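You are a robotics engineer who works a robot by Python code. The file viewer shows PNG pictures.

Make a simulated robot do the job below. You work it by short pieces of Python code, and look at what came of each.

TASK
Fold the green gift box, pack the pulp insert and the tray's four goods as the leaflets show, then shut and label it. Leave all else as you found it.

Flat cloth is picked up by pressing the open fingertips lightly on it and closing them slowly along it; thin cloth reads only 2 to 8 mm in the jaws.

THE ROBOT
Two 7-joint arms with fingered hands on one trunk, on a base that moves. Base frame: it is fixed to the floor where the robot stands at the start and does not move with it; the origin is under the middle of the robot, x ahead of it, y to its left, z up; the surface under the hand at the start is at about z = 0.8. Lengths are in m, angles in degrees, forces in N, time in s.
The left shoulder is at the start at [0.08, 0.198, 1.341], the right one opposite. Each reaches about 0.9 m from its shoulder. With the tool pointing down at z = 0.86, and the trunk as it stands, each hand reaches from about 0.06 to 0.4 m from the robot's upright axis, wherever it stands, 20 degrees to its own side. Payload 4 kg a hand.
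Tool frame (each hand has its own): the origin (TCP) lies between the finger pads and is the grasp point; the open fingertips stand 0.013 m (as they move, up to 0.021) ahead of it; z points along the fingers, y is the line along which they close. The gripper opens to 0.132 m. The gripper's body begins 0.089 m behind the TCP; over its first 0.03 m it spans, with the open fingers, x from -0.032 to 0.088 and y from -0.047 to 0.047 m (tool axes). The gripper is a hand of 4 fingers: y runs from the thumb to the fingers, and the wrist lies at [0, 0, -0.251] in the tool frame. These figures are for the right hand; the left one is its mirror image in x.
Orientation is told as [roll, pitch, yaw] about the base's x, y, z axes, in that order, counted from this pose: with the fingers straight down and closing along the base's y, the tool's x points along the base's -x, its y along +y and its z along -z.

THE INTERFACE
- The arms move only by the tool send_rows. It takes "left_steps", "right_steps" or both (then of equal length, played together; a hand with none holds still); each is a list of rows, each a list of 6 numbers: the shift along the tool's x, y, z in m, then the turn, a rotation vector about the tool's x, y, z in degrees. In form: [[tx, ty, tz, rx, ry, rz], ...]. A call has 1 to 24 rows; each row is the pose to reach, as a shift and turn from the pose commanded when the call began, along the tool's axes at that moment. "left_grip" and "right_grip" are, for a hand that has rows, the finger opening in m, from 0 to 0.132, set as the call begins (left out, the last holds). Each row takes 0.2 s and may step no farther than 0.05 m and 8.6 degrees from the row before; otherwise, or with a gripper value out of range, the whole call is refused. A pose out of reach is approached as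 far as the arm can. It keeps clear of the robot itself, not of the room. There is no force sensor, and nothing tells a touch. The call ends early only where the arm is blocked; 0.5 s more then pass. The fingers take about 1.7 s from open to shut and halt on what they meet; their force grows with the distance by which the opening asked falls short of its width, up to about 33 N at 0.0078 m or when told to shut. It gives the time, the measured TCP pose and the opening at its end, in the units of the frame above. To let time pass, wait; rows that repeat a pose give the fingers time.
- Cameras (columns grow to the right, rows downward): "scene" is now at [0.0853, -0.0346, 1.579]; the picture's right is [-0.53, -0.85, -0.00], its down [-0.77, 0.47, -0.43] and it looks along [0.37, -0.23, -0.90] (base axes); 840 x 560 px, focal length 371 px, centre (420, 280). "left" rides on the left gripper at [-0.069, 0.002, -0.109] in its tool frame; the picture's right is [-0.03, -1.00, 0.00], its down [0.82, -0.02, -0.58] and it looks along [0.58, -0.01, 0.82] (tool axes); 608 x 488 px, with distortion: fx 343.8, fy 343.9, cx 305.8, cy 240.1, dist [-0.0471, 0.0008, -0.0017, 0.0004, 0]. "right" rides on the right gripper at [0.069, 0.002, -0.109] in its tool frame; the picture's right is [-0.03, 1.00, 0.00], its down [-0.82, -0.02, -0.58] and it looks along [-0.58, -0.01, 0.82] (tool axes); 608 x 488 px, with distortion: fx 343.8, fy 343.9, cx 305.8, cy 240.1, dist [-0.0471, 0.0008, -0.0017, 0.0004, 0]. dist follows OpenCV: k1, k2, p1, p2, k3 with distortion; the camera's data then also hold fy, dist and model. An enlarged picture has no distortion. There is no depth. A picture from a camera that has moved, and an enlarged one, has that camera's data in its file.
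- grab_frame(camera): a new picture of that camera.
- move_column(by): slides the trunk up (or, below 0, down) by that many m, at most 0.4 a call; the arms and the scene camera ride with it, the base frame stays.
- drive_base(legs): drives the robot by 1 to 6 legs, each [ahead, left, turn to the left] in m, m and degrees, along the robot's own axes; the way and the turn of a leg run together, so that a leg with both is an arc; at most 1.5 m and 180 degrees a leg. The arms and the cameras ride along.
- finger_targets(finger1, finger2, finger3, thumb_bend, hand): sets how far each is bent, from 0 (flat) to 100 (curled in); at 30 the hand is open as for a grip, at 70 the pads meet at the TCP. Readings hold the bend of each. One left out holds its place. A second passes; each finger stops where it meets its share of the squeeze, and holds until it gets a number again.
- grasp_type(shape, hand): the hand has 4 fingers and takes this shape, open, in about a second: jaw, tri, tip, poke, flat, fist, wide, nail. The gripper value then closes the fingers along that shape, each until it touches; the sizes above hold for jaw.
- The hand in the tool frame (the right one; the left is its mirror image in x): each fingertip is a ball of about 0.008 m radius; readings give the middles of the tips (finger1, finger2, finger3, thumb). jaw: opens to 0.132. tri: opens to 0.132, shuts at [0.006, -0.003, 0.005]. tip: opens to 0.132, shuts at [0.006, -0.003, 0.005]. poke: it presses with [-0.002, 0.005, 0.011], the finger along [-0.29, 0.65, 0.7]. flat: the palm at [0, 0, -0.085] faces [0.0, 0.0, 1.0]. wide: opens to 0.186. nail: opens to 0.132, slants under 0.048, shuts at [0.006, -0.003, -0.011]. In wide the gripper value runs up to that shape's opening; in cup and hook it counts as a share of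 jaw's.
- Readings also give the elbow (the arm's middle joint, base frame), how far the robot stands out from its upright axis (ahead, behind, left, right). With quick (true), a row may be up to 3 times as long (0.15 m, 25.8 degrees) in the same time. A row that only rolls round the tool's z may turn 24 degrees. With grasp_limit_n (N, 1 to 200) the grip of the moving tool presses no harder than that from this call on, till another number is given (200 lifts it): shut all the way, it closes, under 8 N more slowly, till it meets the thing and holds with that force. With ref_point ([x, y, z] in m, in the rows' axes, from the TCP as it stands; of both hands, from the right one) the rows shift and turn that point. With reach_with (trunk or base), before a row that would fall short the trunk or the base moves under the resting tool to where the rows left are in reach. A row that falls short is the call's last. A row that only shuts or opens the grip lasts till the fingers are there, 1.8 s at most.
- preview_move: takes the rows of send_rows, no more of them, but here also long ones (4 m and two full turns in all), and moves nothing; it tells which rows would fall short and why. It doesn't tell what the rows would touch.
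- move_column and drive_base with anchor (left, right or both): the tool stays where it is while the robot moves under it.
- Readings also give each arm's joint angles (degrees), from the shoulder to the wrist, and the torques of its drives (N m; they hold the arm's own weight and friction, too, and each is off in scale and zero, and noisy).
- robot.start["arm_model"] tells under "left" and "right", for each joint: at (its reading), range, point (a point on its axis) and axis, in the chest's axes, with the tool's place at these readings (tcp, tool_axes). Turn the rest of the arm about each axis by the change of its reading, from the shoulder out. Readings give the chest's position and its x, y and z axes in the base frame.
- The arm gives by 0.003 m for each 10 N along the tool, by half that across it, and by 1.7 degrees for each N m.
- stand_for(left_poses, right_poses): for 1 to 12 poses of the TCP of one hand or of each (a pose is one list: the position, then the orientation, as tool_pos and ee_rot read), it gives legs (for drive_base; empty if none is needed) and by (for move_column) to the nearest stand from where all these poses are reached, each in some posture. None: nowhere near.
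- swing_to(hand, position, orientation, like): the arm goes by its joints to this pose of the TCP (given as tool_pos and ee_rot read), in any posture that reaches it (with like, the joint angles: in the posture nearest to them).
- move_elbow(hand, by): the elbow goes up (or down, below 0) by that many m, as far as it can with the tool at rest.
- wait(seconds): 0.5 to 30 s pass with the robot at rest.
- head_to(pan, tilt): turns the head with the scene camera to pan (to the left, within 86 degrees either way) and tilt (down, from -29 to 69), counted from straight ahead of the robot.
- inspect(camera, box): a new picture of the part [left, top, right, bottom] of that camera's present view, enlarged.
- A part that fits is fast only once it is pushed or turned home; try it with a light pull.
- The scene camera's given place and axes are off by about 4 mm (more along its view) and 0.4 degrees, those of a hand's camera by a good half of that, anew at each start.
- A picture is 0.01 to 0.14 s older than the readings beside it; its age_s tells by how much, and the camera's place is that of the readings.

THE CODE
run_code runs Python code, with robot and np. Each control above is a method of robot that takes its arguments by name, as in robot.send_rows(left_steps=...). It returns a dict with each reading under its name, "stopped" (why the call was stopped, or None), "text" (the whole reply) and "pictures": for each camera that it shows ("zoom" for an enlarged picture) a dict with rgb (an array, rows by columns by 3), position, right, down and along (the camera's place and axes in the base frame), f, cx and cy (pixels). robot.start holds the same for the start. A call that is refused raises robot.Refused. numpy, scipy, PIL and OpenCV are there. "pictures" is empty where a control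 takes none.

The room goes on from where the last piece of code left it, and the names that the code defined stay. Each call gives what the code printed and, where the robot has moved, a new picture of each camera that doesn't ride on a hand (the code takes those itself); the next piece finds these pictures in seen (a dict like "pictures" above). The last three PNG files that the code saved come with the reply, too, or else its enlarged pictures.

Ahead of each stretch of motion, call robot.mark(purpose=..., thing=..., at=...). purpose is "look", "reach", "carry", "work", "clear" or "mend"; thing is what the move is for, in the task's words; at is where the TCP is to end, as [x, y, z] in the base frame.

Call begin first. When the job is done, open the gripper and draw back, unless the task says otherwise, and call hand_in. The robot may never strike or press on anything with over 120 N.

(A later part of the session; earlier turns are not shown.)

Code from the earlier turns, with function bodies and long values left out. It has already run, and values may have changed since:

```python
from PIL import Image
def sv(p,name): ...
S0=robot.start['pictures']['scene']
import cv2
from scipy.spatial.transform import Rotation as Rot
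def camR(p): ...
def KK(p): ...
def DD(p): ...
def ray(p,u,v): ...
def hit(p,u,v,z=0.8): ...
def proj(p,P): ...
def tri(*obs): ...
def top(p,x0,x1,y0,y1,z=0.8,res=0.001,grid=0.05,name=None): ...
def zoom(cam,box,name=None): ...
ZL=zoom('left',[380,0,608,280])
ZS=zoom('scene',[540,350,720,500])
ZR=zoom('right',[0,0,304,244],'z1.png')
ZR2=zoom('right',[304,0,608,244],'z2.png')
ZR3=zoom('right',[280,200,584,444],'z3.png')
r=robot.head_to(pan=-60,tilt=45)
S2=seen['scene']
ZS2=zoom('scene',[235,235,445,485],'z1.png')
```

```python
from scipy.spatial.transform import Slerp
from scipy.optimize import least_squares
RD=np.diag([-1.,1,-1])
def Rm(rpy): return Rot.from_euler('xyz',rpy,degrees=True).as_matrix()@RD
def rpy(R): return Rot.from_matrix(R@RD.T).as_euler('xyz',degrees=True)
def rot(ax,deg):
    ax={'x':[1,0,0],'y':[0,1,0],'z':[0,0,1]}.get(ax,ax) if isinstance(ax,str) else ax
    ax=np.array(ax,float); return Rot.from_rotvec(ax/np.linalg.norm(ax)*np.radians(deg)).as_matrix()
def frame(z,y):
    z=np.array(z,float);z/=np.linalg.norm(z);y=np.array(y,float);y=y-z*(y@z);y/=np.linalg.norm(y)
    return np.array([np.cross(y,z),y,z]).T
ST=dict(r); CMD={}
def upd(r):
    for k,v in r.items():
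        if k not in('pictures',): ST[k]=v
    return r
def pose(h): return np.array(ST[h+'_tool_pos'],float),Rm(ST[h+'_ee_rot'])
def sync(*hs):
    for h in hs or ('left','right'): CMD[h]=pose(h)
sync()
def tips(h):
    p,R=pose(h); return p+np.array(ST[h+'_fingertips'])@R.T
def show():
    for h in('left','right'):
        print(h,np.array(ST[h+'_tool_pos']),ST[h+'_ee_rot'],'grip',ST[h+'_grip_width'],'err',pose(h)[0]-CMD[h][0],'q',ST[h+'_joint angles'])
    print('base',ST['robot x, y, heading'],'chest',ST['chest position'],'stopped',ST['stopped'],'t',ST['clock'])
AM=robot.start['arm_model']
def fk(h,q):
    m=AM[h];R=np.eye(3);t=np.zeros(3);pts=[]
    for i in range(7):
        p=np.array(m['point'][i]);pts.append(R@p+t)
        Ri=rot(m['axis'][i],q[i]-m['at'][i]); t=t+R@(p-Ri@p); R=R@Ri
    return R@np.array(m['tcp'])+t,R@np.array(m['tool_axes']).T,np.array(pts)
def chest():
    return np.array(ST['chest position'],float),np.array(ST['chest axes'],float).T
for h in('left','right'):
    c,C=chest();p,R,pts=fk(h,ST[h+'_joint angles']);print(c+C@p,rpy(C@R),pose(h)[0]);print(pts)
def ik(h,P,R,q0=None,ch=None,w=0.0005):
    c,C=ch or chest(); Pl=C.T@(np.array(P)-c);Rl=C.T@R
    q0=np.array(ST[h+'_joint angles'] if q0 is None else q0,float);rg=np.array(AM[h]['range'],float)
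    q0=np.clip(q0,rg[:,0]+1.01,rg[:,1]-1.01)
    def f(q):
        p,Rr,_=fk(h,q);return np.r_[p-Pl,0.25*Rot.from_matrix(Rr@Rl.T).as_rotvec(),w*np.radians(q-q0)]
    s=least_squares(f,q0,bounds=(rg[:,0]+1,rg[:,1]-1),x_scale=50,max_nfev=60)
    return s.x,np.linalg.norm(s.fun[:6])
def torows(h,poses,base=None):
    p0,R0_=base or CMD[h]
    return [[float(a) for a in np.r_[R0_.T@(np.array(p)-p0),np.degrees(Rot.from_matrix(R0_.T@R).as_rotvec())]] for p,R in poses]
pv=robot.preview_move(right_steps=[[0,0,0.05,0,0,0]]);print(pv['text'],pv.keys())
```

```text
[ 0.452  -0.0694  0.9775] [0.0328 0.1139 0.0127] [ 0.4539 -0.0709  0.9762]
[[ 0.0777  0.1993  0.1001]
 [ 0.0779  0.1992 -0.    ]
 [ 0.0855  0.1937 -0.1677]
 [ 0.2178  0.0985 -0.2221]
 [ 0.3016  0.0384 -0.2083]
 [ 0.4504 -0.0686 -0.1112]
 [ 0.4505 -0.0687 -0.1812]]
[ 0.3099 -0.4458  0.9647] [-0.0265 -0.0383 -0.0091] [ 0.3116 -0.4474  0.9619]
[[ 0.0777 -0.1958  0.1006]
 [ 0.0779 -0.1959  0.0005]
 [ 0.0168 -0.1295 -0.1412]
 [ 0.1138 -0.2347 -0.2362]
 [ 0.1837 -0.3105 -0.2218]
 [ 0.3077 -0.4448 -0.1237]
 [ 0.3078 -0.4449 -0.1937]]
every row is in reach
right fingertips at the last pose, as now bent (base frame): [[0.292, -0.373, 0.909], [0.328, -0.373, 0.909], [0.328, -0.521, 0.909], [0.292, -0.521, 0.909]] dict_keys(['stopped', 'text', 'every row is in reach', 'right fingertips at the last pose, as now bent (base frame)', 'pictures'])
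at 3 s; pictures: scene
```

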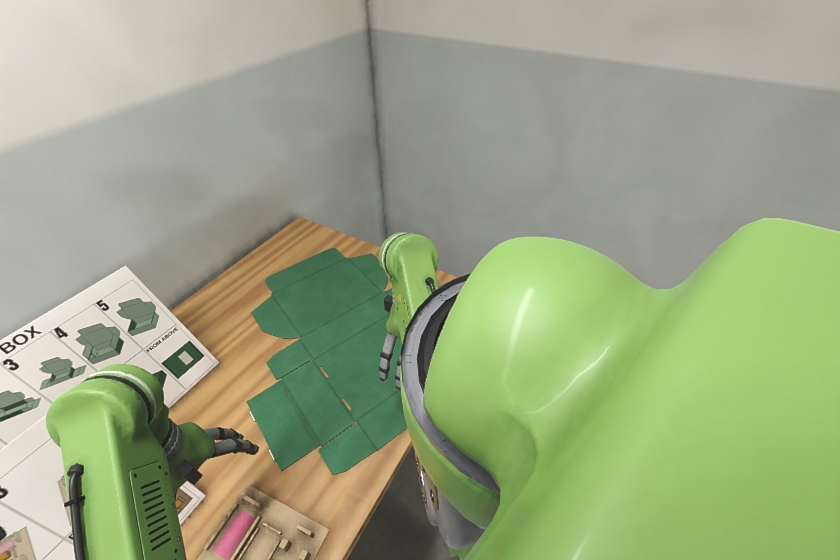

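```python
class Box: pass
B=Box(); B.c=np.array([0.418,-0.57,0.803]); B.psi=-21.3; B.L=0.279;B.W=0.208;B.H=0.082
def BR(): return rot('z',B.psi)
def bw(u,v,w=0): return B.c+BR()@np.array([u,v,w])
def wb(P): return (np.array(P)-B.c)@BR()
def bf(z,y): return BR()@frame(z,y)
def sd(a): return np.sin(np.radians(a))
def cd(a): return np.cos(np.radians(a))
def ikbest(h,P,R,ch,n=8,seed=0):
    rng=np.random.default_rng(seed);rg=np.array(AM[h]['range'],float);best=[]
    for i in range(n):
        q0=np.array(ST[h+'_joint angles'],float)
        if i: q0=q0+rng.normal(0,1,7)*np.array([30,30,30,30,80,80,100])
        q,e=ik(h,P,R,q0,ch,w=0.0002); best.append((e,q))
        if e<0.001 and i==0: break
    best.sort(key=lambda a:a[0]);return best[0]
keys={
 'hold':('left',bw(0,0.06,0.012),bf([0,-sd(15),-cd(15)],[1,0,0])),
 'hold2':('left',bw(0,0.06,0.012),bf([0,0,-1],[-1,0,0])),
 'front0':('right',bw(-0.14,-0.08,0.04),bf([sd(55),0,-cd(55)],[1,0,1])),
 'front0b':('right',bw(-0.14,-0.08,0.04),bf([sd(55),0,-cd(55)],[-1,0,-1])),
 'wing0':('right',bw(0.29,-0.2,0),bf([0,1,0],[0,0,1])),
 'wing0b':('right',bw(0.29,-0.2,0),bf([0,1,0],[0,0,-1])),
 'wing1':('right',bw(0.09,-0.2,0.19),bf([0,1,0],[-1,0,0])),
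 'side0':('right',bw(0.05,-0.26,0.04),bf([0,sd(55),-cd(55)],[0,1,1])),
 'pinch':('right',bw(0,-0.135,0.03),bf([0,0,-1],[0,1,0])),
}
for bx,by,hd,dz in [(-0.02,-0.58,0,-0.15),(-0.02,-0.58,-15,-0.15),(-0.02,-0.62,-10,-0.22)]:
    ch=(np.array([bx,by,1.341+dz]),rot('z',hd));print(bx,by,hd,dz)
    for k,(h,P,R) in keys.items():
        e,q=ikbest(h,P,R,ch,n=4);print('  ',k,round(e,4),q.round(0),(ch[0]+ch[1]@fk(h,q)[2][3]).round(2))
```

```text
-0.02 -0.58 0 -0.15
   hold 0.0 [-10. -12.  66.  62. 123. 163. 103.] [ 0.18 -0.4   0.96]
   hold2 0.0 [-19. -13.  66.  65. 107. 163. -75.] [ 0.17 -0.42  0.96]
   front0 0.0288 [-84.  -4. -12. 141.  42. 163. 171.] [ 0.06 -0.8   0.85]
   front0b 0.0 [-88. -49.  65.  91.  54. 156.  19.] [ 0.06 -0.82  0.93]
   wing0 0.0278 [  35.   55.  -12.   19.  124. -120.  -77.] [ 0.29 -0.94  1.  ]
   wing0b 0.0278 [  35.   55.  -12.   19.  124. -120.  103.] [ 0.29 -0.94  1.  ]
   wing1 0.1772 [ 35.  -1.  94.   3. 163. 163. -80.] [ 0.19 -0.87  1.07]
   side0 0.0 [  46.  -44.   94.   46.  117. -151.  -37.] [ 0.08 -0.8   0.99]
   pinch 0.0 [-14. -41.  87.  72. 107. 163.  52.] [ 0.09 -0.77  0.97]
-0.02 -0.58 -15 -0.15
   hold 0.0 [  8. -29.  78.  66. 123. 163. 100.] [ 0.17 -0.42  0.96]
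   hold2 0.0 [ -3. -30.  76.  71. 107. 163. -77.] [ 0.17 -0.43  0.96]
   front0 0.0125 [-92.   2. -12. 135.  44. 162. 171.] [ 0.01 -0.78  0.85]
   front0b 0.0 [-92. -40.  58.  92.  68. 139.  24.] [ 0.   -0.81  0.91]
   wing0 0.0499 [  16.   57.  -12.   19.  121. -110.  -81.] [ 0.25 -0.94  1.01]
   wing0b 0.0499 [  16.   57.  -12.   19.  121. -110.   99.] [ 0.25 -0.94  1.01]
   wing1 0.1741 [ 16.   4.  94.   3. 163. 163. -74.] [ 0.15 -0.88  1.08]
   side0 0.0 [  24.  -34.   89.   41.  108. -138.  -42.] [ 0.06 -0.83  0.99]
   pinch 0.0 [-29. -24.  80.  62. 107. 163.  52.] [ 0.09 -0.77  0.97]
-0.02 -0.62 -10 -0.22
   hold 0.0241 [   7.  -32.   94.   56.   90. -163.   63.] [ 0.17 -0.44  0.93]
   hold2 0.0184 [  -2.  -35.   94.   61.   73. -163. -116.] [ 0.16 -0.45  0.93]
   front0 0.0061 [-91. -25.  53.  98.  41. 163. 171.] [ 0.03 -0.79  0.84]
   front0b 0.0 [-92. -39.  76.  81.  52. 155.   7.] [ 0.03 -0.8   0.88]
   wing0 0.0038 [  18.   61.  -12.   19.  127. -118.  -73.] [ 0.28 -0.97  0.96]
   wing0b 0.0038 [  18.   61.  -12.   19.  127. -118.  107.] [ 0.28 -0.97  0.96]
   wing1 0.1759 [  4.  31.  -5. 146. 163. 163.   3.] [ 0.21 -0.87  0.84]
   side0 0.0 [  26.  -44.   94.   59.  119. -147.  -22.] [ 0.05 -0.85  0.92]
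   pinch 0.0268 [-31. -30.  94.  58. 107. 163.  59.] [ 0.1  -0.8   0.93]
at 3 s; pictures: none, as the robot has not moved
```

```python
robot.mark(purpose='reach',thing='green gift box',at=[0.354,-0.49,0.977])
upd(robot.head_to(pan=3,tilt=53))
r=upd(robot.drive_base(legs=[[-0.10,-0.42,0]])); sync(); show()
```

```text
left [ 0.3536 -0.4897  0.9779] [0.0, 0.1, 0.1] grip 0.132 err [0. 0. 0.] q [-35.6, 3.1, 56.3, 58.5, 106.3, 163.3, -128.0]
right [ 0.2133 -0.8659  0.9646] [-0.1, 0.1, 0.2] grip 0.1319 err [0. 0. 0.] q [47.2, -32.7, 76.8, 73.9, 105.7, 164.0, -31.4]
base [-0.102, -0.4236, 0.4] chest [-0.0983, -0.4211, 1.34] stopped None t 8.2
at 8 s; pictures: scene
```

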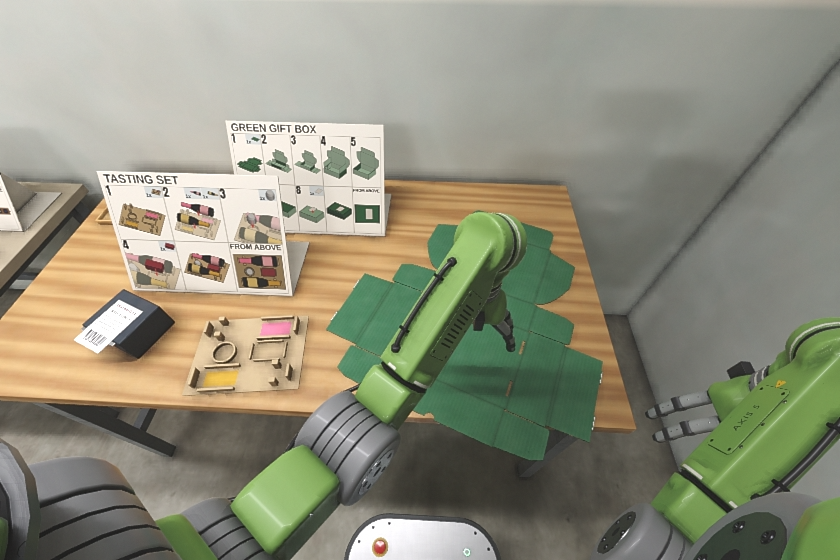

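```python
S3=seen['scene']
ZLeaf=zoom('scene',[260,160,400,245],'z1.png')
ZLeaf2=zoom('scene',[165,215,305,300],'z2.png')
ZS3=zoom('scene',[315,210,645,470],'z3.png')
L3=robot.grab_frame(camera='left')['pictures']['left']; R3=robot.grab_frame(camera='right')['pictures']['right']
```

```text
at 8 s; pictures: z1.png, z2.png, z3.png
```

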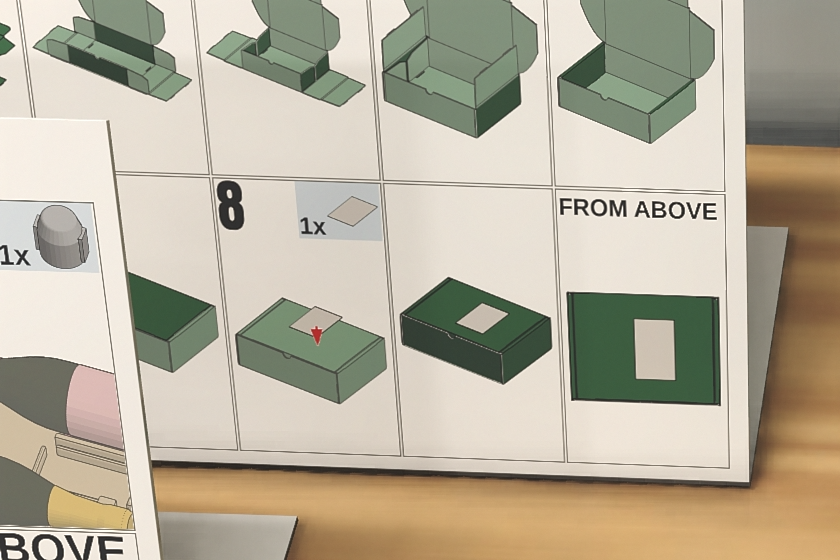

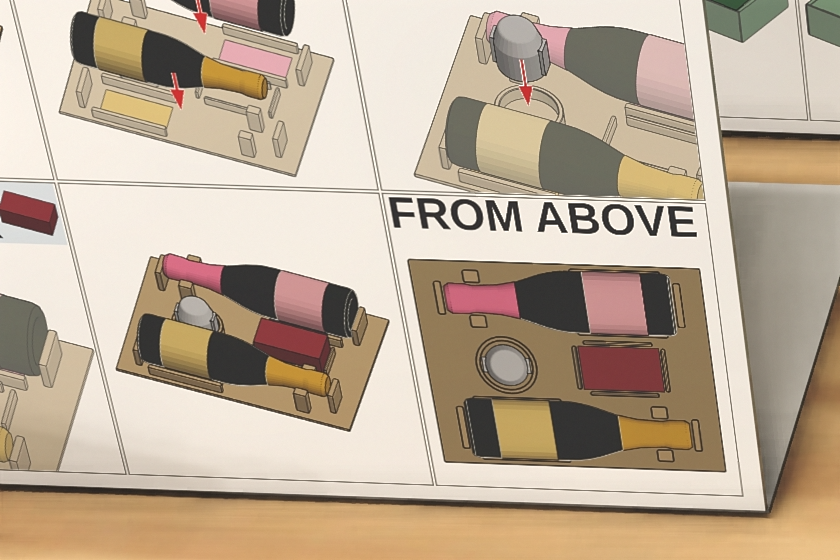

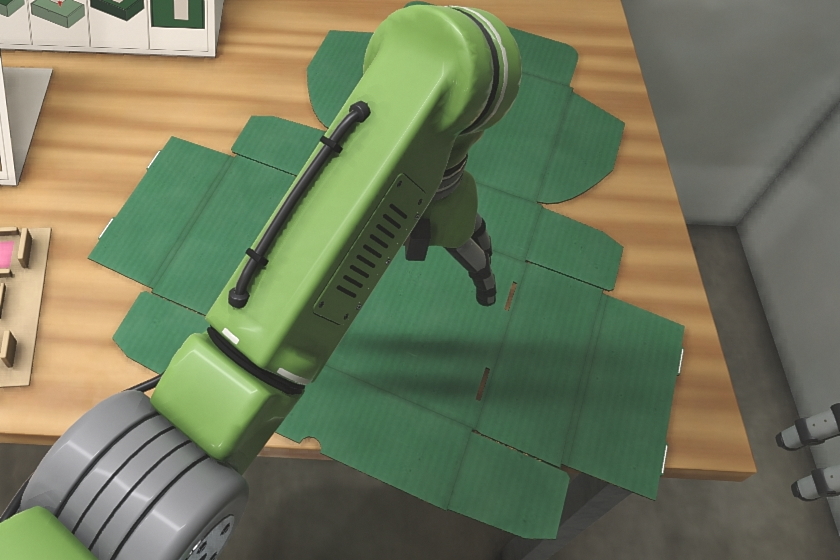

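```python
sv(L3,'l.png'); sv(R3,'r.png')
top(S3,0.12,0.92,-0.9,-0.1,z=0.803,res=0.0008,grid=0.1,name='t1.png');
```

```text
at 8 s; pictures: l.png, r.png, t1.png
```

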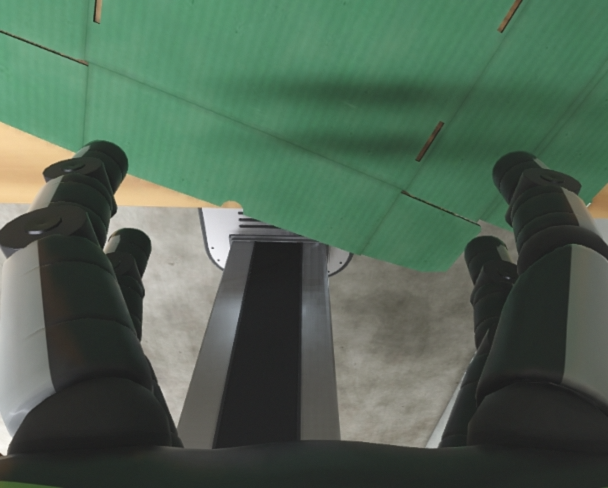

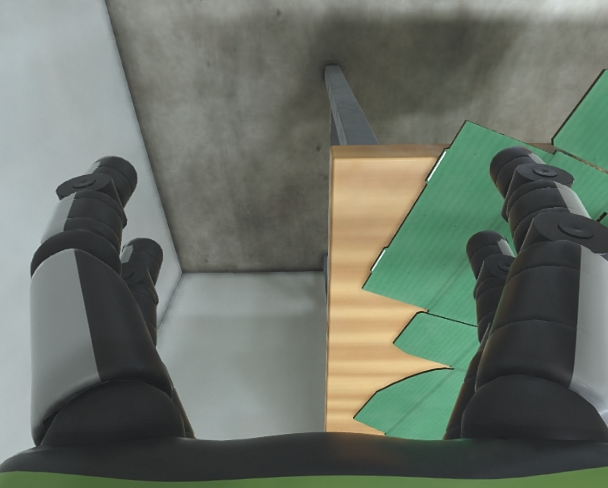

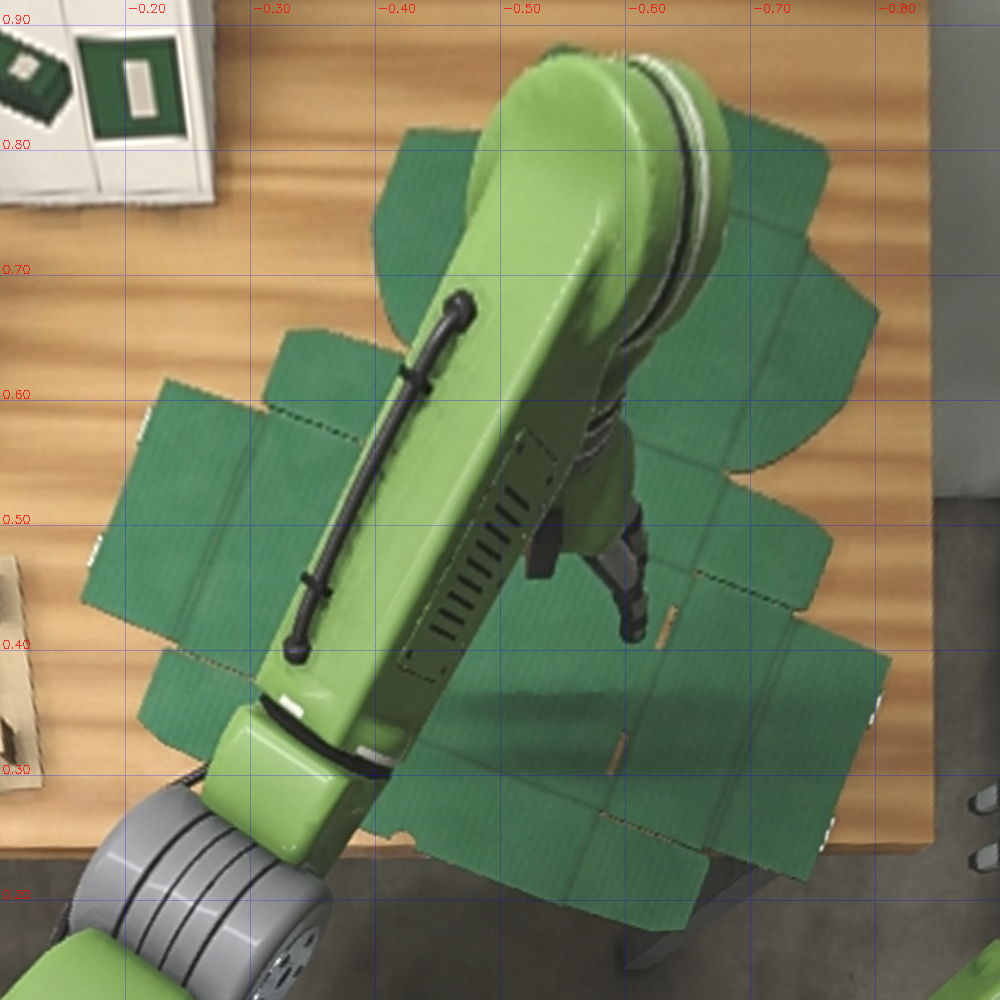

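```python
print({k:v for k,v in ZS.items() if k!='rgb'})
print({k:v for k,v in ZL.items() if k!='rgb'})
S0z=dict(S0); S0z.update(f=371*560/240,cx=420-50*560/240,cy=280+80*560/240)
V=dict(ZL=(ZL,'left'),L3=(L3,'left'),ZR=(ZR,'right'),ZR2=(ZR2,'right'),ZR3=(ZR3,'right'),R3=(R3,'right'),ZS=(ZS,'scene'),ZS2=(ZS2,'scene'),ZS3=(ZS3,'scene'),S0z=(S0z,'scene'))
OB=dict(
IFL=dict(ZL=(247,203),ZS=(113,327),ZS2=(288,528),ZS3=(88,258),S0z=(220,470)),
IBL=dict(ZS=(236,77),ZS2=(210,373),ZS3=(171,136),S0z=(197,313)),
EFL=dict(ZL=(289,371),ZS=(198,533),ZS2=(403,537),ZS3=(112,338),ZR2=(553,325),S0z=(311,523)),
FL=dict(ZR2=(287,381),ZS=(429,545),ZS2=(457,417),L3=(88,64),S0z=(393,448)),
FR=dict(ZR=(272,157),ZS3=(472,431),L3=(402,192)),
BL=dict(ZR3=(147,257),ZS=(530,222),ZS2=(359,278),S0z=(350,284)),
IFR=dict(ZS3=(656,499),R3=(466,121)),
IBR=dict(ZS3=(685,325),R3=(362,288)),
WR=dict(ZS3=(625,122),R3=(353,417),ZS2=(492,41),S0z=(574,88)),
SRf=dict(ZR=(275,320),ZS3=(486,368),L3=(441,122)),
SRn=dict(ZR=(279,239),ZS3=(479,401),L3=(418,160)),
SLn=dict(ZR2=(241,432),ZR3=(290,32),ZS=(457,497),ZL=(555,295),L3=(97,22)),
SLf=dict(ZR3=(253,87),ZS=(474,434)),
LidBL=dict(ZR3=(87,328),ZS=(576,124),ZS2=(331,230)),
)
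def corr(p,e):
    q=dict(p);R=camR(p);R2=R@Rot.from_rotvec(np.radians(e[3:])).as_matrix()
    q['position']=np.array(p['position'])+R@e[:3];q['right'],q['down'],q['along']=R2.T;return q
names=list(OB)
x0=np.r_[np.zeros(18),0.803,np.concatenate([hit(V[list(OB[n])[0]][0],*list(OB[n].values())[0],0.803)[:2] for n in names])]
def res(x):
    E=dict(scene=x[:6],left=x[6:12],right=x[12:18]);out=[]
    C={k:corr(p,E[c]) for k,(p,c) in V.items()}
    for i,n in enumerate(names):
        P=np.r_[x[19+2*i:21+2*i],x[18]]
        for k,uv in OB[n].items():
            d=np.linalg.norm(P-C[k]['position']);s=np.hypot(1.0,0.0008*C[k]['f']/d)
            out+=list((proj(C[k],P)[0]-uv)/s)
    sg=np.r_[[.003,.003,.006,.3,.3,.3],[.002,.002,.003,.2,.2,.2]*2]
    return np.r_[out,x[:18]/sg]
s=least_squares(res,x0,x_scale=np.r_[[.001]*3+[.1]*3,[.001]*3+[.1]*3,[.001]*3+[.1]*3,np.full(len(x0)-18,.001)])
x=s.x;print(x[:6],x[6:12],x[12:18],x[18],np.sqrt(np.mean(s.fun**2)),np.abs(s.fun).max())
cov=np.linalg.inv(s.jac.T@s.jac);print('sd z',np.sqrt(cov[18,18]))
PT={n:x[19+2*i:21+2*i] for i,n in enumerate(names)};print(PT)
CE=dict(scene=x[:6].copy(),left=x[6:12].copy(),right=x[12:18].copy())
```

```text
{'position': array([0.1093, 0.0188, 1.5992]), 'right': array([ 0.2603, -0.9655, -0.0016]), 'down': array([-0.7192, -0.1928, -0.6676]), 'along': array([ 0.6442,  0.1749, -0.7446]), 'f': 1385.2, 'cx': -364.0, 'cy': -261.3, 'age_s': 0.019}
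{'position': array([ 0.5214, -0.071 ,  1.0864]), 'right': array([ 0.0254, -0.9997, -0.0021]), 'down': array([-0.8151, -0.022 ,  0.579 ]), 'along': array([-0.5788, -0.0129, -0.8154]), 'f': 562.7, 'cx': 57.5, 'cy': 417.5, 'age_s': 0.043}
[ 0.001  -0.0014  0.0051  0.34   -0.0627  0.2119] [-0.0009  0.0006  0.0011 -0.0541 -0.1032 -0.0034] [-0.0036 -0.0012 -0.0023 -0.0664 -0.1382 -0.0399] 0.8024782445213094 0.4935840859497547 1.8205819717942147
sd z 0.0015325812459559905
{'IFL': array([ 0.4488, -0.1631]), 'IBL': array([ 0.6269, -0.2329]), 'EFL': array([ 0.3548, -0.2086]), 'FL': array([ 0.379 , -0.3209]), 'FR': array([ 0.2771, -0.579 ]), 'BL': array([ 0.5722, -0.3965]), 'IFR': array([ 0.2224, -0.7436]), 'IBR': array([ 0.4  , -0.813]), 'WR': array([ 0.6783, -0.8051]), 'SRf': array([ 0.3418, -0.5991]), 'SRn': array([ 0.3077, -0.587 ]), 'SLn': array([ 0.4064, -0.3368]), 'SLf': array([ 0.4404, -0.3494]), 'LidBL': array([ 0.6463, -0.4333])}
at 8 s; pictures: none, as the robot has not moved
```

```python
B.c=np.array([0.4247,-0.4878,0.8025]);B.psi=-21.4
for n,p in PT.items(): print(n,wb(np.r_[p,0.8025])[:2])
def C_(p,cam='scene'): return corr(p,CE[cam])
def planeview(p,o,ea,eb,a0,a1,b0,b1,res=0.0005,grid=0.02,name=None):
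    # a is up in the picture, b is left
    A,Bb=np.meshgrid(np.arange(a1,a0,-res),np.arange(b1,b0,-res),indexing='ij')
    P=np.array(o)+A.reshape(-1,1)*np.array(ea)+Bb.reshape(-1,1)*np.array(eb)
    uv=proj(p,P).reshape(*A.shape,2).astype(np.float32)
    im=cv2.remap(p['rgb'],uv[...,0],uv[...,1],cv2.INTER_CUBIC)
    if grid:
        ov=im.copy()
        for x in np.arange(np.ceil(a0/grid)*grid,a1,grid):
            r=int(round((a1-x)/res)); cv2.line(ov,(0,r),(im.shape[1],r),(255,255,255),1); cv2.putText(im,'%.2f'%x,(2,r-2),0,0.35,(255,0,0),1)
        for y in np.arange(np.ceil(b0/grid)*grid,b1,grid):
            c=int(round((b1-y)/res)); cv2.line(ov,(c,0),(c,im.shape[0]),(255,255,255),1); cv2.putText(im,'%.2f'%y,(c+1,12),0,0.33,(255,0,0),1)
        im=cv2.addWeighted(im,0.85,ov,0.15,0)
    if name: Image.fromarray(im).save(name)
    return im
def boxtop(p,u0,u1,v0,v1,w=0,**k): return planeview(p,bw(0,0,w),BR()[:,0],BR()[:,1],u0,u1,v0,v1,**k)
boxtop(C_(ZS2),-0.2,0.48,-0.24,0.33,res=0.0006,name='t1.png')
boxtop(C_(ZL,'left'),-0.13,0.03,0.11,0.32,res=0.0002,grid=0.01,name='t2.png')
boxtop(C_(ZR,'right'),-0.16,0.0,-0.25,-0.09,res=0.0002,grid=0.01,name='t3.png');
```

```text
IFL [-0.096   0.3112]
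IBL [0.0952 0.3111]
EFL [-0.167   0.2344]
FL [-0.1035  0.1387]
FR [-0.1041 -0.1388]
BL [0.104  0.1389]
IFR [-0.095  -0.3119]
IBR [ 0.0957 -0.3118]
WR [ 0.3519 -0.2029]
SRf [-0.0365 -0.1339]
SRn [-0.0727 -0.1351]
SLn [-0.0721  0.1339]
SLf [-0.0359  0.1345]
LidBL [0.1865 0.1316]
at 8 s; pictures: t1.png, t2.png, t3.png
```

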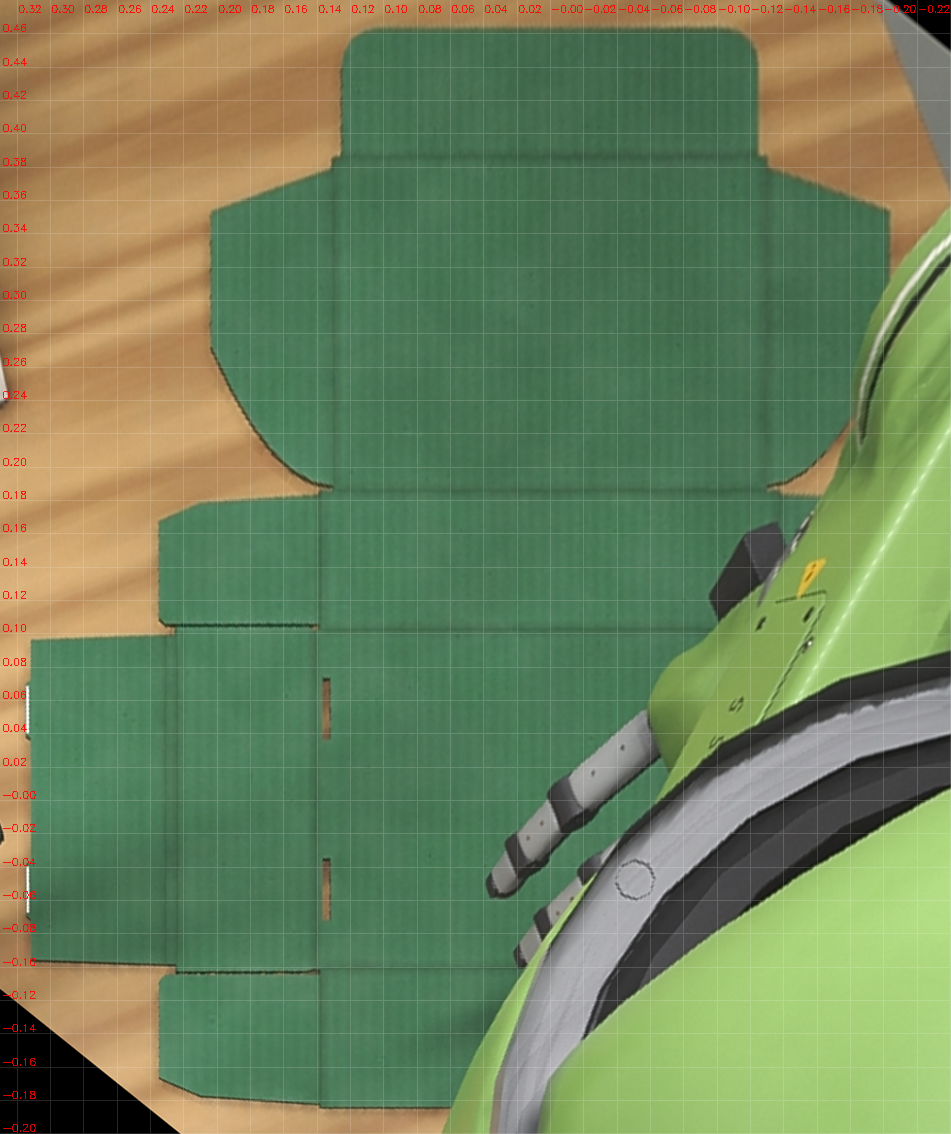

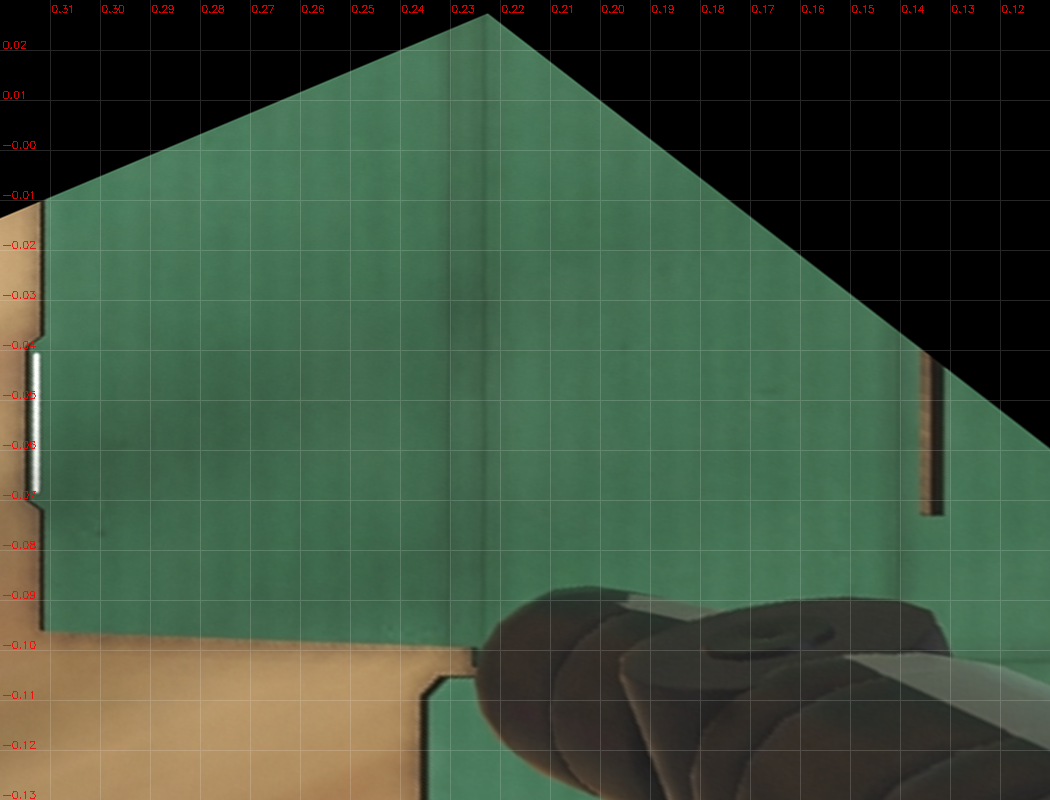

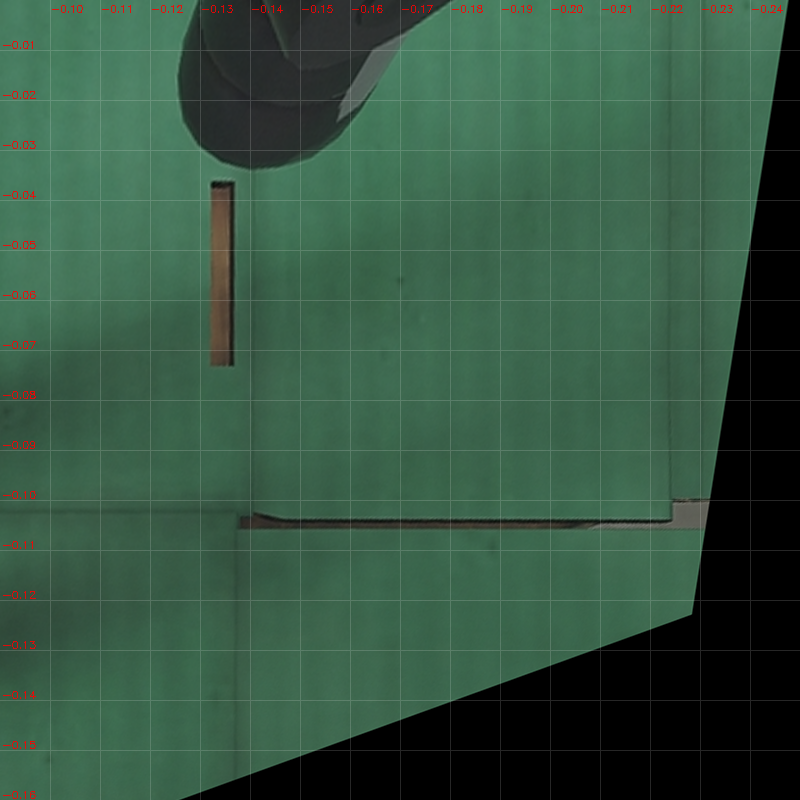

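```python
from scipy.interpolate import CubicSpline, PchipInterpolator
def dense(wps,n=200,smooth=True):
    P=np.array([w[0] for w in wps],float);Rs=Rot.from_matrix(np.array([w[1] for w in wps]))
    d=np.linalg.norm(np.diff(P,axis=0),axis=1)+0.15*(Rs[:-1].inv()*Rs[1:]).magnitude()+1e-6
    s=np.r_[0,np.cumsum(d)];t=np.linspace(0,s[-1],n);t[-1]=s[-1]
    Pd=PchipInterpolator(s,P)(t) if smooth and len(P)>2 else np.stack([np.interp(t,s,P[:,i]) for i in range(3)],1)
    return Pd,Slerp(s,Rs)(t)
def plan(wps,v=0.04,w=7.5,n=None,smooth=True,ease=True):
    P,Rs=dense(wps,400,smooth)
    c=np.maximum(np.linalg.norm(np.diff(P,axis=0),axis=1)/v,np.degrees((Rs[:-1].inv()*Rs[1:]).magnitude())/w)+1e-9
    c=np.r_[0,np.cumsum(c)];T=c[-1]
    need=int(np.ceil(T+(1.0 if ease and T>1.5 else 0)-1e-6));need=max(need,1)
    n=max(n or 0,need)
    wt=np.ones(n)
    if ease and n>=3: wt[0]=wt[-1]=0.5
    f=np.cumsum(wt)/wt.sum()*T;idx=np.interp(f,c,np.arange(len(c)))
    sl=Slerp(np.arange(len(c)),Rs)
    return [(np.array([np.interp(i,np.arange(len(c)),P[:,k]) for k in range(3)]),sl(min(i,len(c)-1)).as_matrix()) for i in idx]
def both(left=None,right=None,**k):
    W={h:[CMD[h]]+list(w) for h,w in(('left',left),('right',right)) if w is not None}
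    n=max(len(plan(w,**k)) for w in W.values())
    return {h:plan(w,n=n,**k) for h,w in W.items()}
def play(PP,lg=None,rg=None,**kw):
    n=len(next(iter(PP.values())));nc=int(np.ceil(n/24));cuts=np.linspace(0,n,nc+1).round().astype(int)
    for a,b in zip(cuts[:-1],cuts[1:]):
        args=dict(kw)
        for h,ps in PP.items():
            args[h+'_steps']=torows(h,ps[a:b]);g=lg if h=='left' else rg
            if g is not None and a==0: args[h+'_grip']=float(g)
        r=upd(robot.send_rows(**args))
        if r['stopped']:
            print('STOPPED',r['stopped']);print(r['text'][:600]);sync(*PP.keys());return r
        for h,ps in PP.items(): CMD[h]=ps[b-1]
    return r
def go(left=None,right=None,lg=None,rg=None,v=0.04,w=7.5,smooth=True,ease=True,n=None,**kw):
    W={h:[CMD[h]]+list(x) for h,x in(('left',left),('right',right)) if x is not None}
    m=max([len(plan(x,v=v,w=w,smooth=smooth,ease=ease)) for x in W.values()]+[n or 0])
    return play({h:plan(x,v=v,w=w,n=m,smooth=smooth,ease=ease) for h,x in W.items()},lg,rg,**kw)
def pv(left=None,right=None):
    W={h:[CMD[h]]+list(x) for h,x in(('left',left),('right',right)) if x is not None}
    args={}
    for h,x in W.items():
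        P,Rs=dense(x,25);args[h+'_steps']=torows(h,[(P[i],Rs[i].as_matrix()) for i in range(1,25)])
    print(robot.preview_move(**args)['text'])
def track(h,wps,ch=None,q0=None,n=14,start=True,pr=True):
    P,Rs=dense(([CMD[h]] if start else [])+list(wps),n*3+1);q=np.array(ST[h+'_joint angles'] if q0 is None else q0,float);ch=ch or chest();worst=0
    for i in range(len(P)):
        q,e=ik(h,P[i],Rs[i].as_matrix(),q,ch);worst=max(worst,e)
        if pr and i%3==0:
            pts=ch[0]+fk(h,q)[2]@ch[1].T;print('%.4f'%e,q.round(0),'elb',pts[3].round(2),'wr',pts[5].round(2))
    return q,worst
def tipat(P,R,t): return (np.array(P)-R@np.array(t),R)
# fold model
ANG=dict(F=0,Bk=0,lid=0,tuck=0,wL=0,wR=0,eFL=0,eFR=0,eBL=0,eBR=0,sL=0,sR=0,iL=0,iR=0)
def hinge(o,ax,a):
    T=np.eye(4);R=rot(ax,a);T[:3,:3]=R;T[:3,3]=np.array(o)-R@np.array(o);return T
def panelsT(A):
    T={};T['base']=np.eye(4);h=-0.001
    T['F']=hinge([-.102,0,h],[0,1,0],A['F']);T['Bk']=hinge([.102,0,h],[0,-1,0],A['Bk'])
    T['lid']=T['Bk']@hinge([.186,0,h],[0,-1,0],A['lid']);T['tuck']=T['lid']@hinge([.386,0,h],[0,-1,0],A['tuck'])
    for s,n in((1,'L'),(-1,'R')):
        T['w'+n]=T['lid']@hinge([0,s*.1305,h],[s,0,0],A['w'+n])
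        T['eF'+n]=T['F']@hinge([0,s*.1375,h],[s,0,0],A['eF'+n]);T['eB'+n]=T['Bk']@hinge([0,s*.1375,h],[s,0,0],A['eB'+n])
        T['s'+n]=hinge([0,s*.1405,h],[s,0,0],A['s'+n])
        T['i'+n]=T['s'+n]@hinge([0,s*.2235,h],[s,0,0],A['i'+n]/2)@hinge([0,s*.2305,h],[s,0,0],A['i'+n]/2)
    return T
POLY=dict(base=[(-.102,-.1405),(-.102,.1405),(.102,.1405),(.102,-.1405)],F=[(-.102,-.1375),(-.102,.1375),(-.185,.1375),(-.185,-.1375)],
 Bk=[(.102,-.1375),(.102,.1375),(.186,.1375),(.186,-.1375)],lid=[(.186,-.1305),(.186,.1305),(.386,.1305),(.386,-.1305)],
 tuck=[(.386,-.125),(.386,.125),(.445,.125),(.457,.119),(.463,.105),(.463,-.105),(.457,-.119),(.445,-.125)])
for s,n in((1,'L'),(-1,'R')):
    POLY['w'+n]=[(u,s*v) for u,v in[(.188,.1305),(.192,.148),(.205,.165),(.23,.183),(.27,.2035),(.353,.2035),(.379,.1305)]]
    e=[(.106,.1375),(.106,.231),(.110,.2345),(.167,.2345),(.178,.21),(.182,.1375)]
    POLY['eB'+n]=[(u,s*v) for u,v in e];POLY['eF'+n]=[(-u,s*v) for u,v in e]
    POLY['s'+n]=[(-.1035,s*.1405),(.1035,s*.1405),(.1035,s*.2235),(-.1035,s*.2235)]
    POLY['i'+n]=[(-.0995,s*.2305),(.0995,s*.2305),(.096,s*.3115),(-.096,s*.3115)]
def ppt(k,u,v,w=0,A=None):
    T=panelsT({**ANG,**(A or {})})[k];return bw(*(T@np.array([u,v,w,1]))[:3])
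def overlay(p,name=None,A=None,keys=None,scale=1):
    im=cv2.resize(p['rgb'],None,fx=scale,fy=scale,interpolation=cv2.INTER_CUBIC) if scale!=1 else p['rgb'].copy()
    for k,pl in POLY.items():
        if keys and k not in keys: continue
        pts=np.array([ppt(k,u,v,0,A) for u,v in pl+pl[:1]])
        for a,b in zip(pts[:-1],pts[1:]):
            uv=proj(p,np.linspace(a,b,12));ok=np.abs(uv).max(1)<5000
            if ok.sum()>1: cv2.polylines(im,[(((uv[ok]+.5)*scale-.5)*8).astype(np.int32)],False,(255,60,60),1,cv2.LINE_AA,3)
    if name: Image.fromarray(im).save(name)
    return im
overlay(C_(ZS3),'t1.png')
print('table edge',hit(C_(ZR2,'right'),200,60,0.8005),hit(C_(R3,'right'),330,157,0.8005),hit(C_(ZS3),756,472,.8005),hit(C_(ZS3),20,433,.8005))
Rhold=bf([0,0,-1],[-1,0,0]); Lw=[(bw(0,0.05,0.035),Rhold)]
def Rf(t): return bf([sd(t),0,-cd(t)],[-cd(t),0,-sd(t)])
TIP=[0,0.074,0.005]
Rw=[tipat(bw(-0.23,-0.19,0.07),Rf(35),TIP),tipat(bw(-0.208,-0.105,0.02),Rf(40),TIP)]
arc=[tipat(bw(-0.198,-0.105,-0.017),Rf(40),TIP)]+[tipat(ppt('F',-0.176,-0.105,-0.011,dict(F=a)),Rf(40-max(a,0)*0.12),TIP) for a in [-5,10,25,40,55,70,85,100,115]]
track('left',Lw,n=4);track('right',Rw+arc);pv(left=Lw,right=Rw);pv(right=Rw+arc)
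```

```text
table edge [ 0.252  -0.379   0.8005] [ 0.2513 -0.8502  0.8005] [ 0.2526 -0.8445  0.8005] [ 0.2523 -0.137   0.8005]
0.0000 [ -36.    4.   56.   58.  107.  163. -128.] elb [ 0.12 -0.32  1.12] wr [ 0.35 -0.49  1.23]
0.0000 [ -33.   11.   39.   66.  112.  157. -108.] elb [ 0.13 -0.32  1.09] wr [ 0.38 -0.48  1.19]
0.0000 [-30.  17.  25.  69. 121. 146. -84.] elb [ 0.14 -0.32  1.08] wr [ 0.4  -0.47  1.16]
0.0000 [-28.  22.  16.  68. 130. 135. -61.] elb [ 0.15 -0.31  1.07] wr [ 0.42 -0.45  1.12]
0.0000 [-25.  28.   8.  63. 137. 123. -39.] elb [ 0.17 -0.31  1.08] wr [ 0.44 -0.44  1.09]
0.0000 [ 47. -32.  77.  73. 107. 163. -30.] elb [ 0.02 -0.66  1.11] wr [ 0.21 -0.87  1.22]
0.0000 [ 44. -39.  72.  88. 111. 158. -31.] elb [-0.01 -0.63  1.09] wr [ 0.19 -0.82  1.21]
0.0000 [ 39. -44.  64. 103. 117. 150. -29.] elb [-0.04 -0.6   1.07] wr [ 0.17 -0.77  1.21]
0.0000 [ 33. -47.  54. 116. 123. 141. -24.] elb [-0.08 -0.58  1.06] wr [ 0.15 -0.73  1.2 ]
0.0000 [ 25. -50.  45. 127. 129. 130. -17.] elb [-0.12 -0.57  1.06] wr [ 0.13 -0.69  1.19]
0.0000 [ 13. -51.  34. 136. 132. 119.  -9.] elb [-0.16 -0.58  1.06] wr [ 0.11 -0.65  1.18]
0.0000 [ -3. -54.  27. 140. 131. 108.   4.] elb [-0.2  -0.63  1.08] wr [ 0.1  -0.61  1.16]
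0.0000 [-23. -54.  21. 141. 124. 104.  16.] elb [-0.2  -0.69  1.08] wr [ 0.08 -0.58  1.14]
0.0000 [-42. -53.  20. 138. 115. 107.  27.] elb [-0.16 -0.75  1.08] wr [ 0.06 -0.54  1.12]
0.0000 [-52. -44.  22. 127. 107. 113.  31.] elb [-0.11 -0.73  1.05] wr [ 0.08 -0.49  1.1 ]
0.0000 [-52. -37.  18. 118. 109. 105.  38.] elb [-0.09 -0.71  1.04] wr [ 0.1  -0.47  1.05]
0.0000 [-43. -34.  17. 116. 115.  97.  35.] elb [-0.1  -0.69  1.03] wr [ 0.12 -0.48  1.04]
0.0000 [-35. -34.  24. 119. 117. 108.  17.] elb [-0.09 -0.67  1.03] wr [ 0.16 -0.5   1.1 ]
0.0000 [-24. -28.  29. 116. 120. 116.   1.] elb [-0.05 -0.63  1.03] wr [ 0.21 -0.52  1.13]
0.0000 [-15. -19.  31. 107. 125. 118.  -8.] elb [-0.01 -0.61  1.02] wr [ 0.27 -0.54  1.14]
right hand would fall short: row 11, 12, 13, 14, 15, 16, 17, 18, 19, 20, 21, 22, 23, 24 (row 11: the arm would meet the robot's body; short by 0.006 m and 2.0 degrees; another posture of the arm reaches the last pose; with reach_with the robot looks for a place from which the rows are in reach)
left fingertips at the last pose, as now bent (base frame): [[0.38, -0.398, 0.832], [0.367, -0.431, 0.832], [0.505, -0.485, 0.833], [0.518, -0.451, 0.833]]
right fingertips at the last pose, as now bent (base frame): [[0.185, -0.527, 0.823], [0.198, -0.493, 0.823], [0.304, -0.535, 0.918], [0.29, -0.568, 0.918]]
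right hand would fall short: row 2, 8, 9, 10, 11, 12, 13, 14, 15, 16, 17, 18, 19, 20, 21, 22 (row 2: the arm would meet the robot's body; short by 0.008 m and 2.0 degrees; another posture of the arm reaches the last pose; with reach_with the robot looks for a place from which the rows are in reach)
right fingertips at the last pose, as now bent (base frame): [[0.304, -0.574, 0.873], [0.318, -0.54, 0.873], [0.441, -0.589, 0.938], [0.428, -0.622, 0.938]]
at 8 s; pictures: scene, t1.png
```

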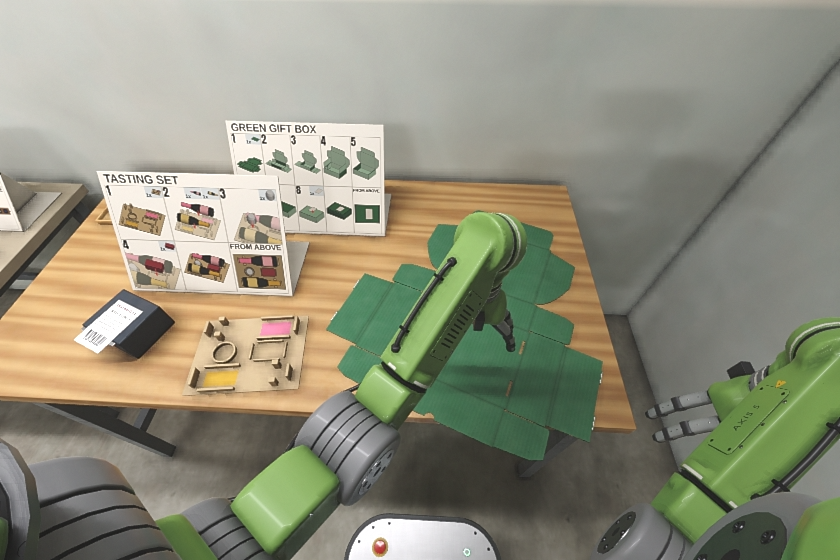

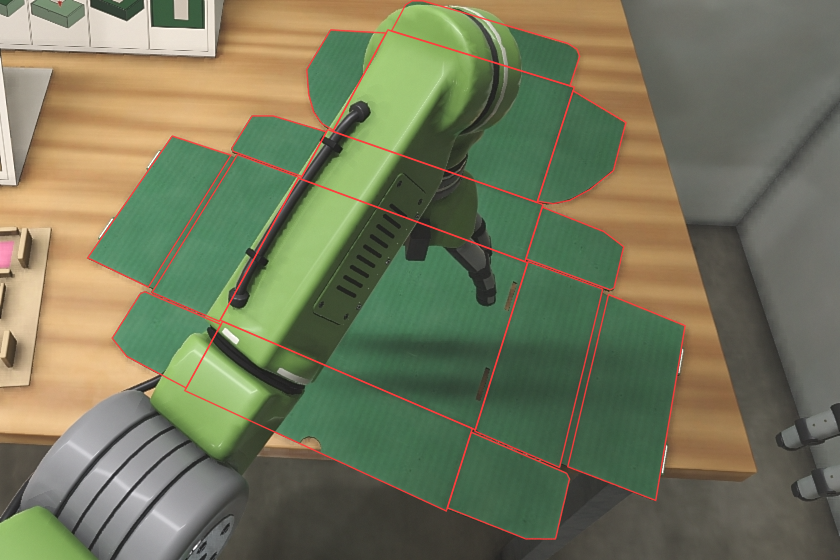

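```python
def pvq(left=None,right=None):
    W={h:[CMD[h]]+list(x) for h,x in(('left',left),('right',right)) if x is not None}
    args={}
    for h,x in W.items():
        P,Rs=dense(x,25);args[h+'_steps']=torows(h,[(P[i],Rs[i].as_matrix()) for i in range(1,25)])
    t=robot.preview_move(**args)['text'];return ' | '.join(l for l in t.split('\n') if 'fingertips' not in l)
for tilt,az in[(40,0),(35,0),(35,15),(30,15),(35,25)]:
    Rg=lambda t,az=az: rot('z',az)@Rf(t)
    Rw=[tipat(bw(-0.13,-0.25,0.13),Rg(10),TIP),tipat(bw(-0.16,-0.11,0.08),Rg(20),TIP),tipat(bw(-0.208,-0.105,0.02),Rg(tilt),TIP)]
    arc=[tipat(bw(-0.198,-0.105,-0.017),Rg(tilt),TIP)]+[tipat(ppt('F',-0.176,-0.105,-0.011,dict(F=a)),Rg(tilt-max(a,0)*0.12),TIP) for a in [-5,10,25,40,55,70,85,100,115]]
    print(tilt,az,pvq(right=Rw+arc))
```

```text
40 0 every row is in reach
35 0 every row is in reach
35 15 every row is in reach
30 15 right hand would fall short: row 24 (row 24: the arm would meet the other arm; short by 0.019 m and 2.0 degrees; no clear posture reaches the last pose from here; it does with the base 0.1 m ahead and 0.0 to the left; it does with the tool turned by [-2.0, -15.0, 0.0] degrees about the base axes; with reach_with the robot looks for a place from which the rows are in reach)
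35 25 every row is in reach
at 8 s; pictures: scene
```

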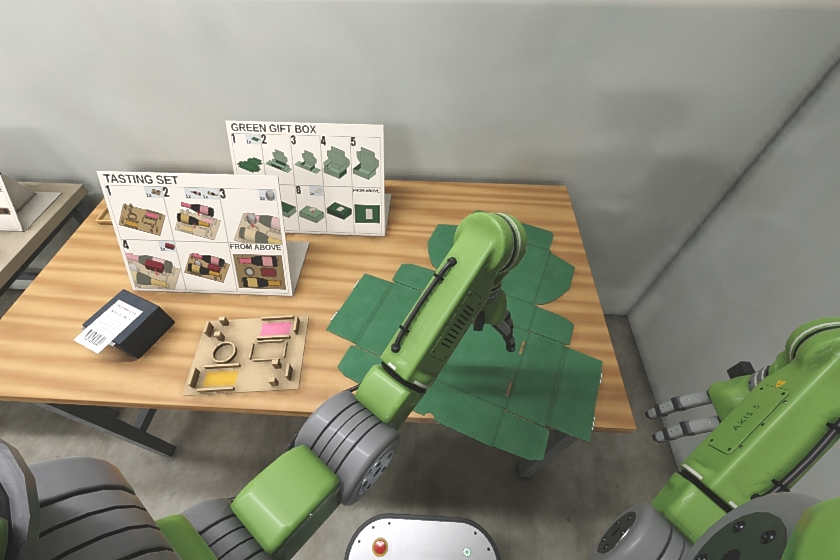

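```python
Rw=[tipat(bw(-0.13,-0.25,0.13),Rf(10),TIP),tipat(bw(-0.16,-0.11,0.08),Rf(20),TIP),tipat(bw(-0.208,-0.105,0.02),Rf(40),TIP)]
Lw=[(bw(0,0.055,0.028),Rhold)]
print(pvq(left=Lw,right=Rw))
robot.mark(purpose='reach',thing='green gift box: base and front wall',at=list(Rw[-1][0]))
r=go(left=Lw,right=Rw,lg=0.08);show()
print(wb(tips('left')),wb(tips('right')),ST['left_joint torques'],ST['left_fingertips'],ST['left_bend'])
def grab(cam,name=None):
    p=robot.grab_frame(camera=cam)['pictures'][cam];p=C_(p,cam)
    if name: sv(p,name)
    return p
def zc(cam,box,name=None): return C_(zoom(cam,box,name),cam)
Lp=grab('left');Rp=grab('right');overlay(Lp,'l.png');overlay(Rp,'r.png');
```

```text
every row is in reach
STOPPED stopped in row 9 (right hand): the arm was blocked (arm near the robot's body); the commanded pose is now the measured one
clock: 10.4
left_tool_pos: [0.3921, -0.4683, 0.9126]
left_ee_rot: [0.2, 0.2, 29.4]
left_grip_width: 0.0799
left_shape: jaw
left_bend: [46.0, 46.0, 46.0, 46.0]
left_fingertips: [[-0.0184, 0.049, 0.0047], [0.0175, 0.0485, 0.0051], [0.0178, -0.0484, 0.0053], [-0.0178, -0.049, 0.0055]]
left_joint angles: [-30.8, 9.6, 40.5, 60.2, 123.4, 143.4, -86.6]
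left_joint torques: [0.21, 20.82, 11.86, 7.12, -0.39, -0.13, 0.09]
left_elbow: [0.1366, -0.3155, 1.0929]
right_tool_pos: [0.264, -0.7599, 0.9544]
right_ee_rot: [-7.5, -1.1, 50.0]
right_grip_width: 0.1319
right_shape: jaw
right_bend: [30.0, 30.0, 30.0, 
left [ 0.3921 -0.4683  0.9126] [0.2, 0.2, 29.4] grip 0.0799 err [0. 0. 0.] q [-30.8, 9.6, 40.5, 60.2, 123.4, 143.4, -86.6]
right [ 0.264  -0.7599  0.9544] [-7.5, -1.1, 50.0] grip 0.1319 err [0. 0. 0.] q [25.8, -42.4, 70.9, 91.4, 119.7, 147.1, -45.3]
base [-0.102, -0.4238, 0.4] chest [-0.0973, -0.4241, 1.3376] stopped stopped in row 9 (right hand): the arm was blocked (arm near the robot's body); the commanded pose is now the measured one t 10.4
[[-0.0638  0.0515  0.1055]
 [-0.0861  0.0234  0.1052]
 [-0.0112 -0.0381  0.1047]
 [ 0.0117 -0.0109  0.1044]] [[-0.1252 -0.3057  0.1372]
 [-0.1142 -0.2714  0.1376]
 [ 0.0256 -0.3188  0.1567]
 [ 0.014  -0.3528  0.1569]] [0.21, 20.82, 11.86, 7.12, -0.39, -0.13, 0.09] [[-0.0184, 0.049, 0.0047], [0.0175, 0.0485, 0.0051], [0.0178, -0.0484, 0.0053], [-0.0178, -0.049, 0.0055]] [46.0, 46.0, 46.0, 46.0]
at 10 s; pictures: scene, l.png, r.png
```

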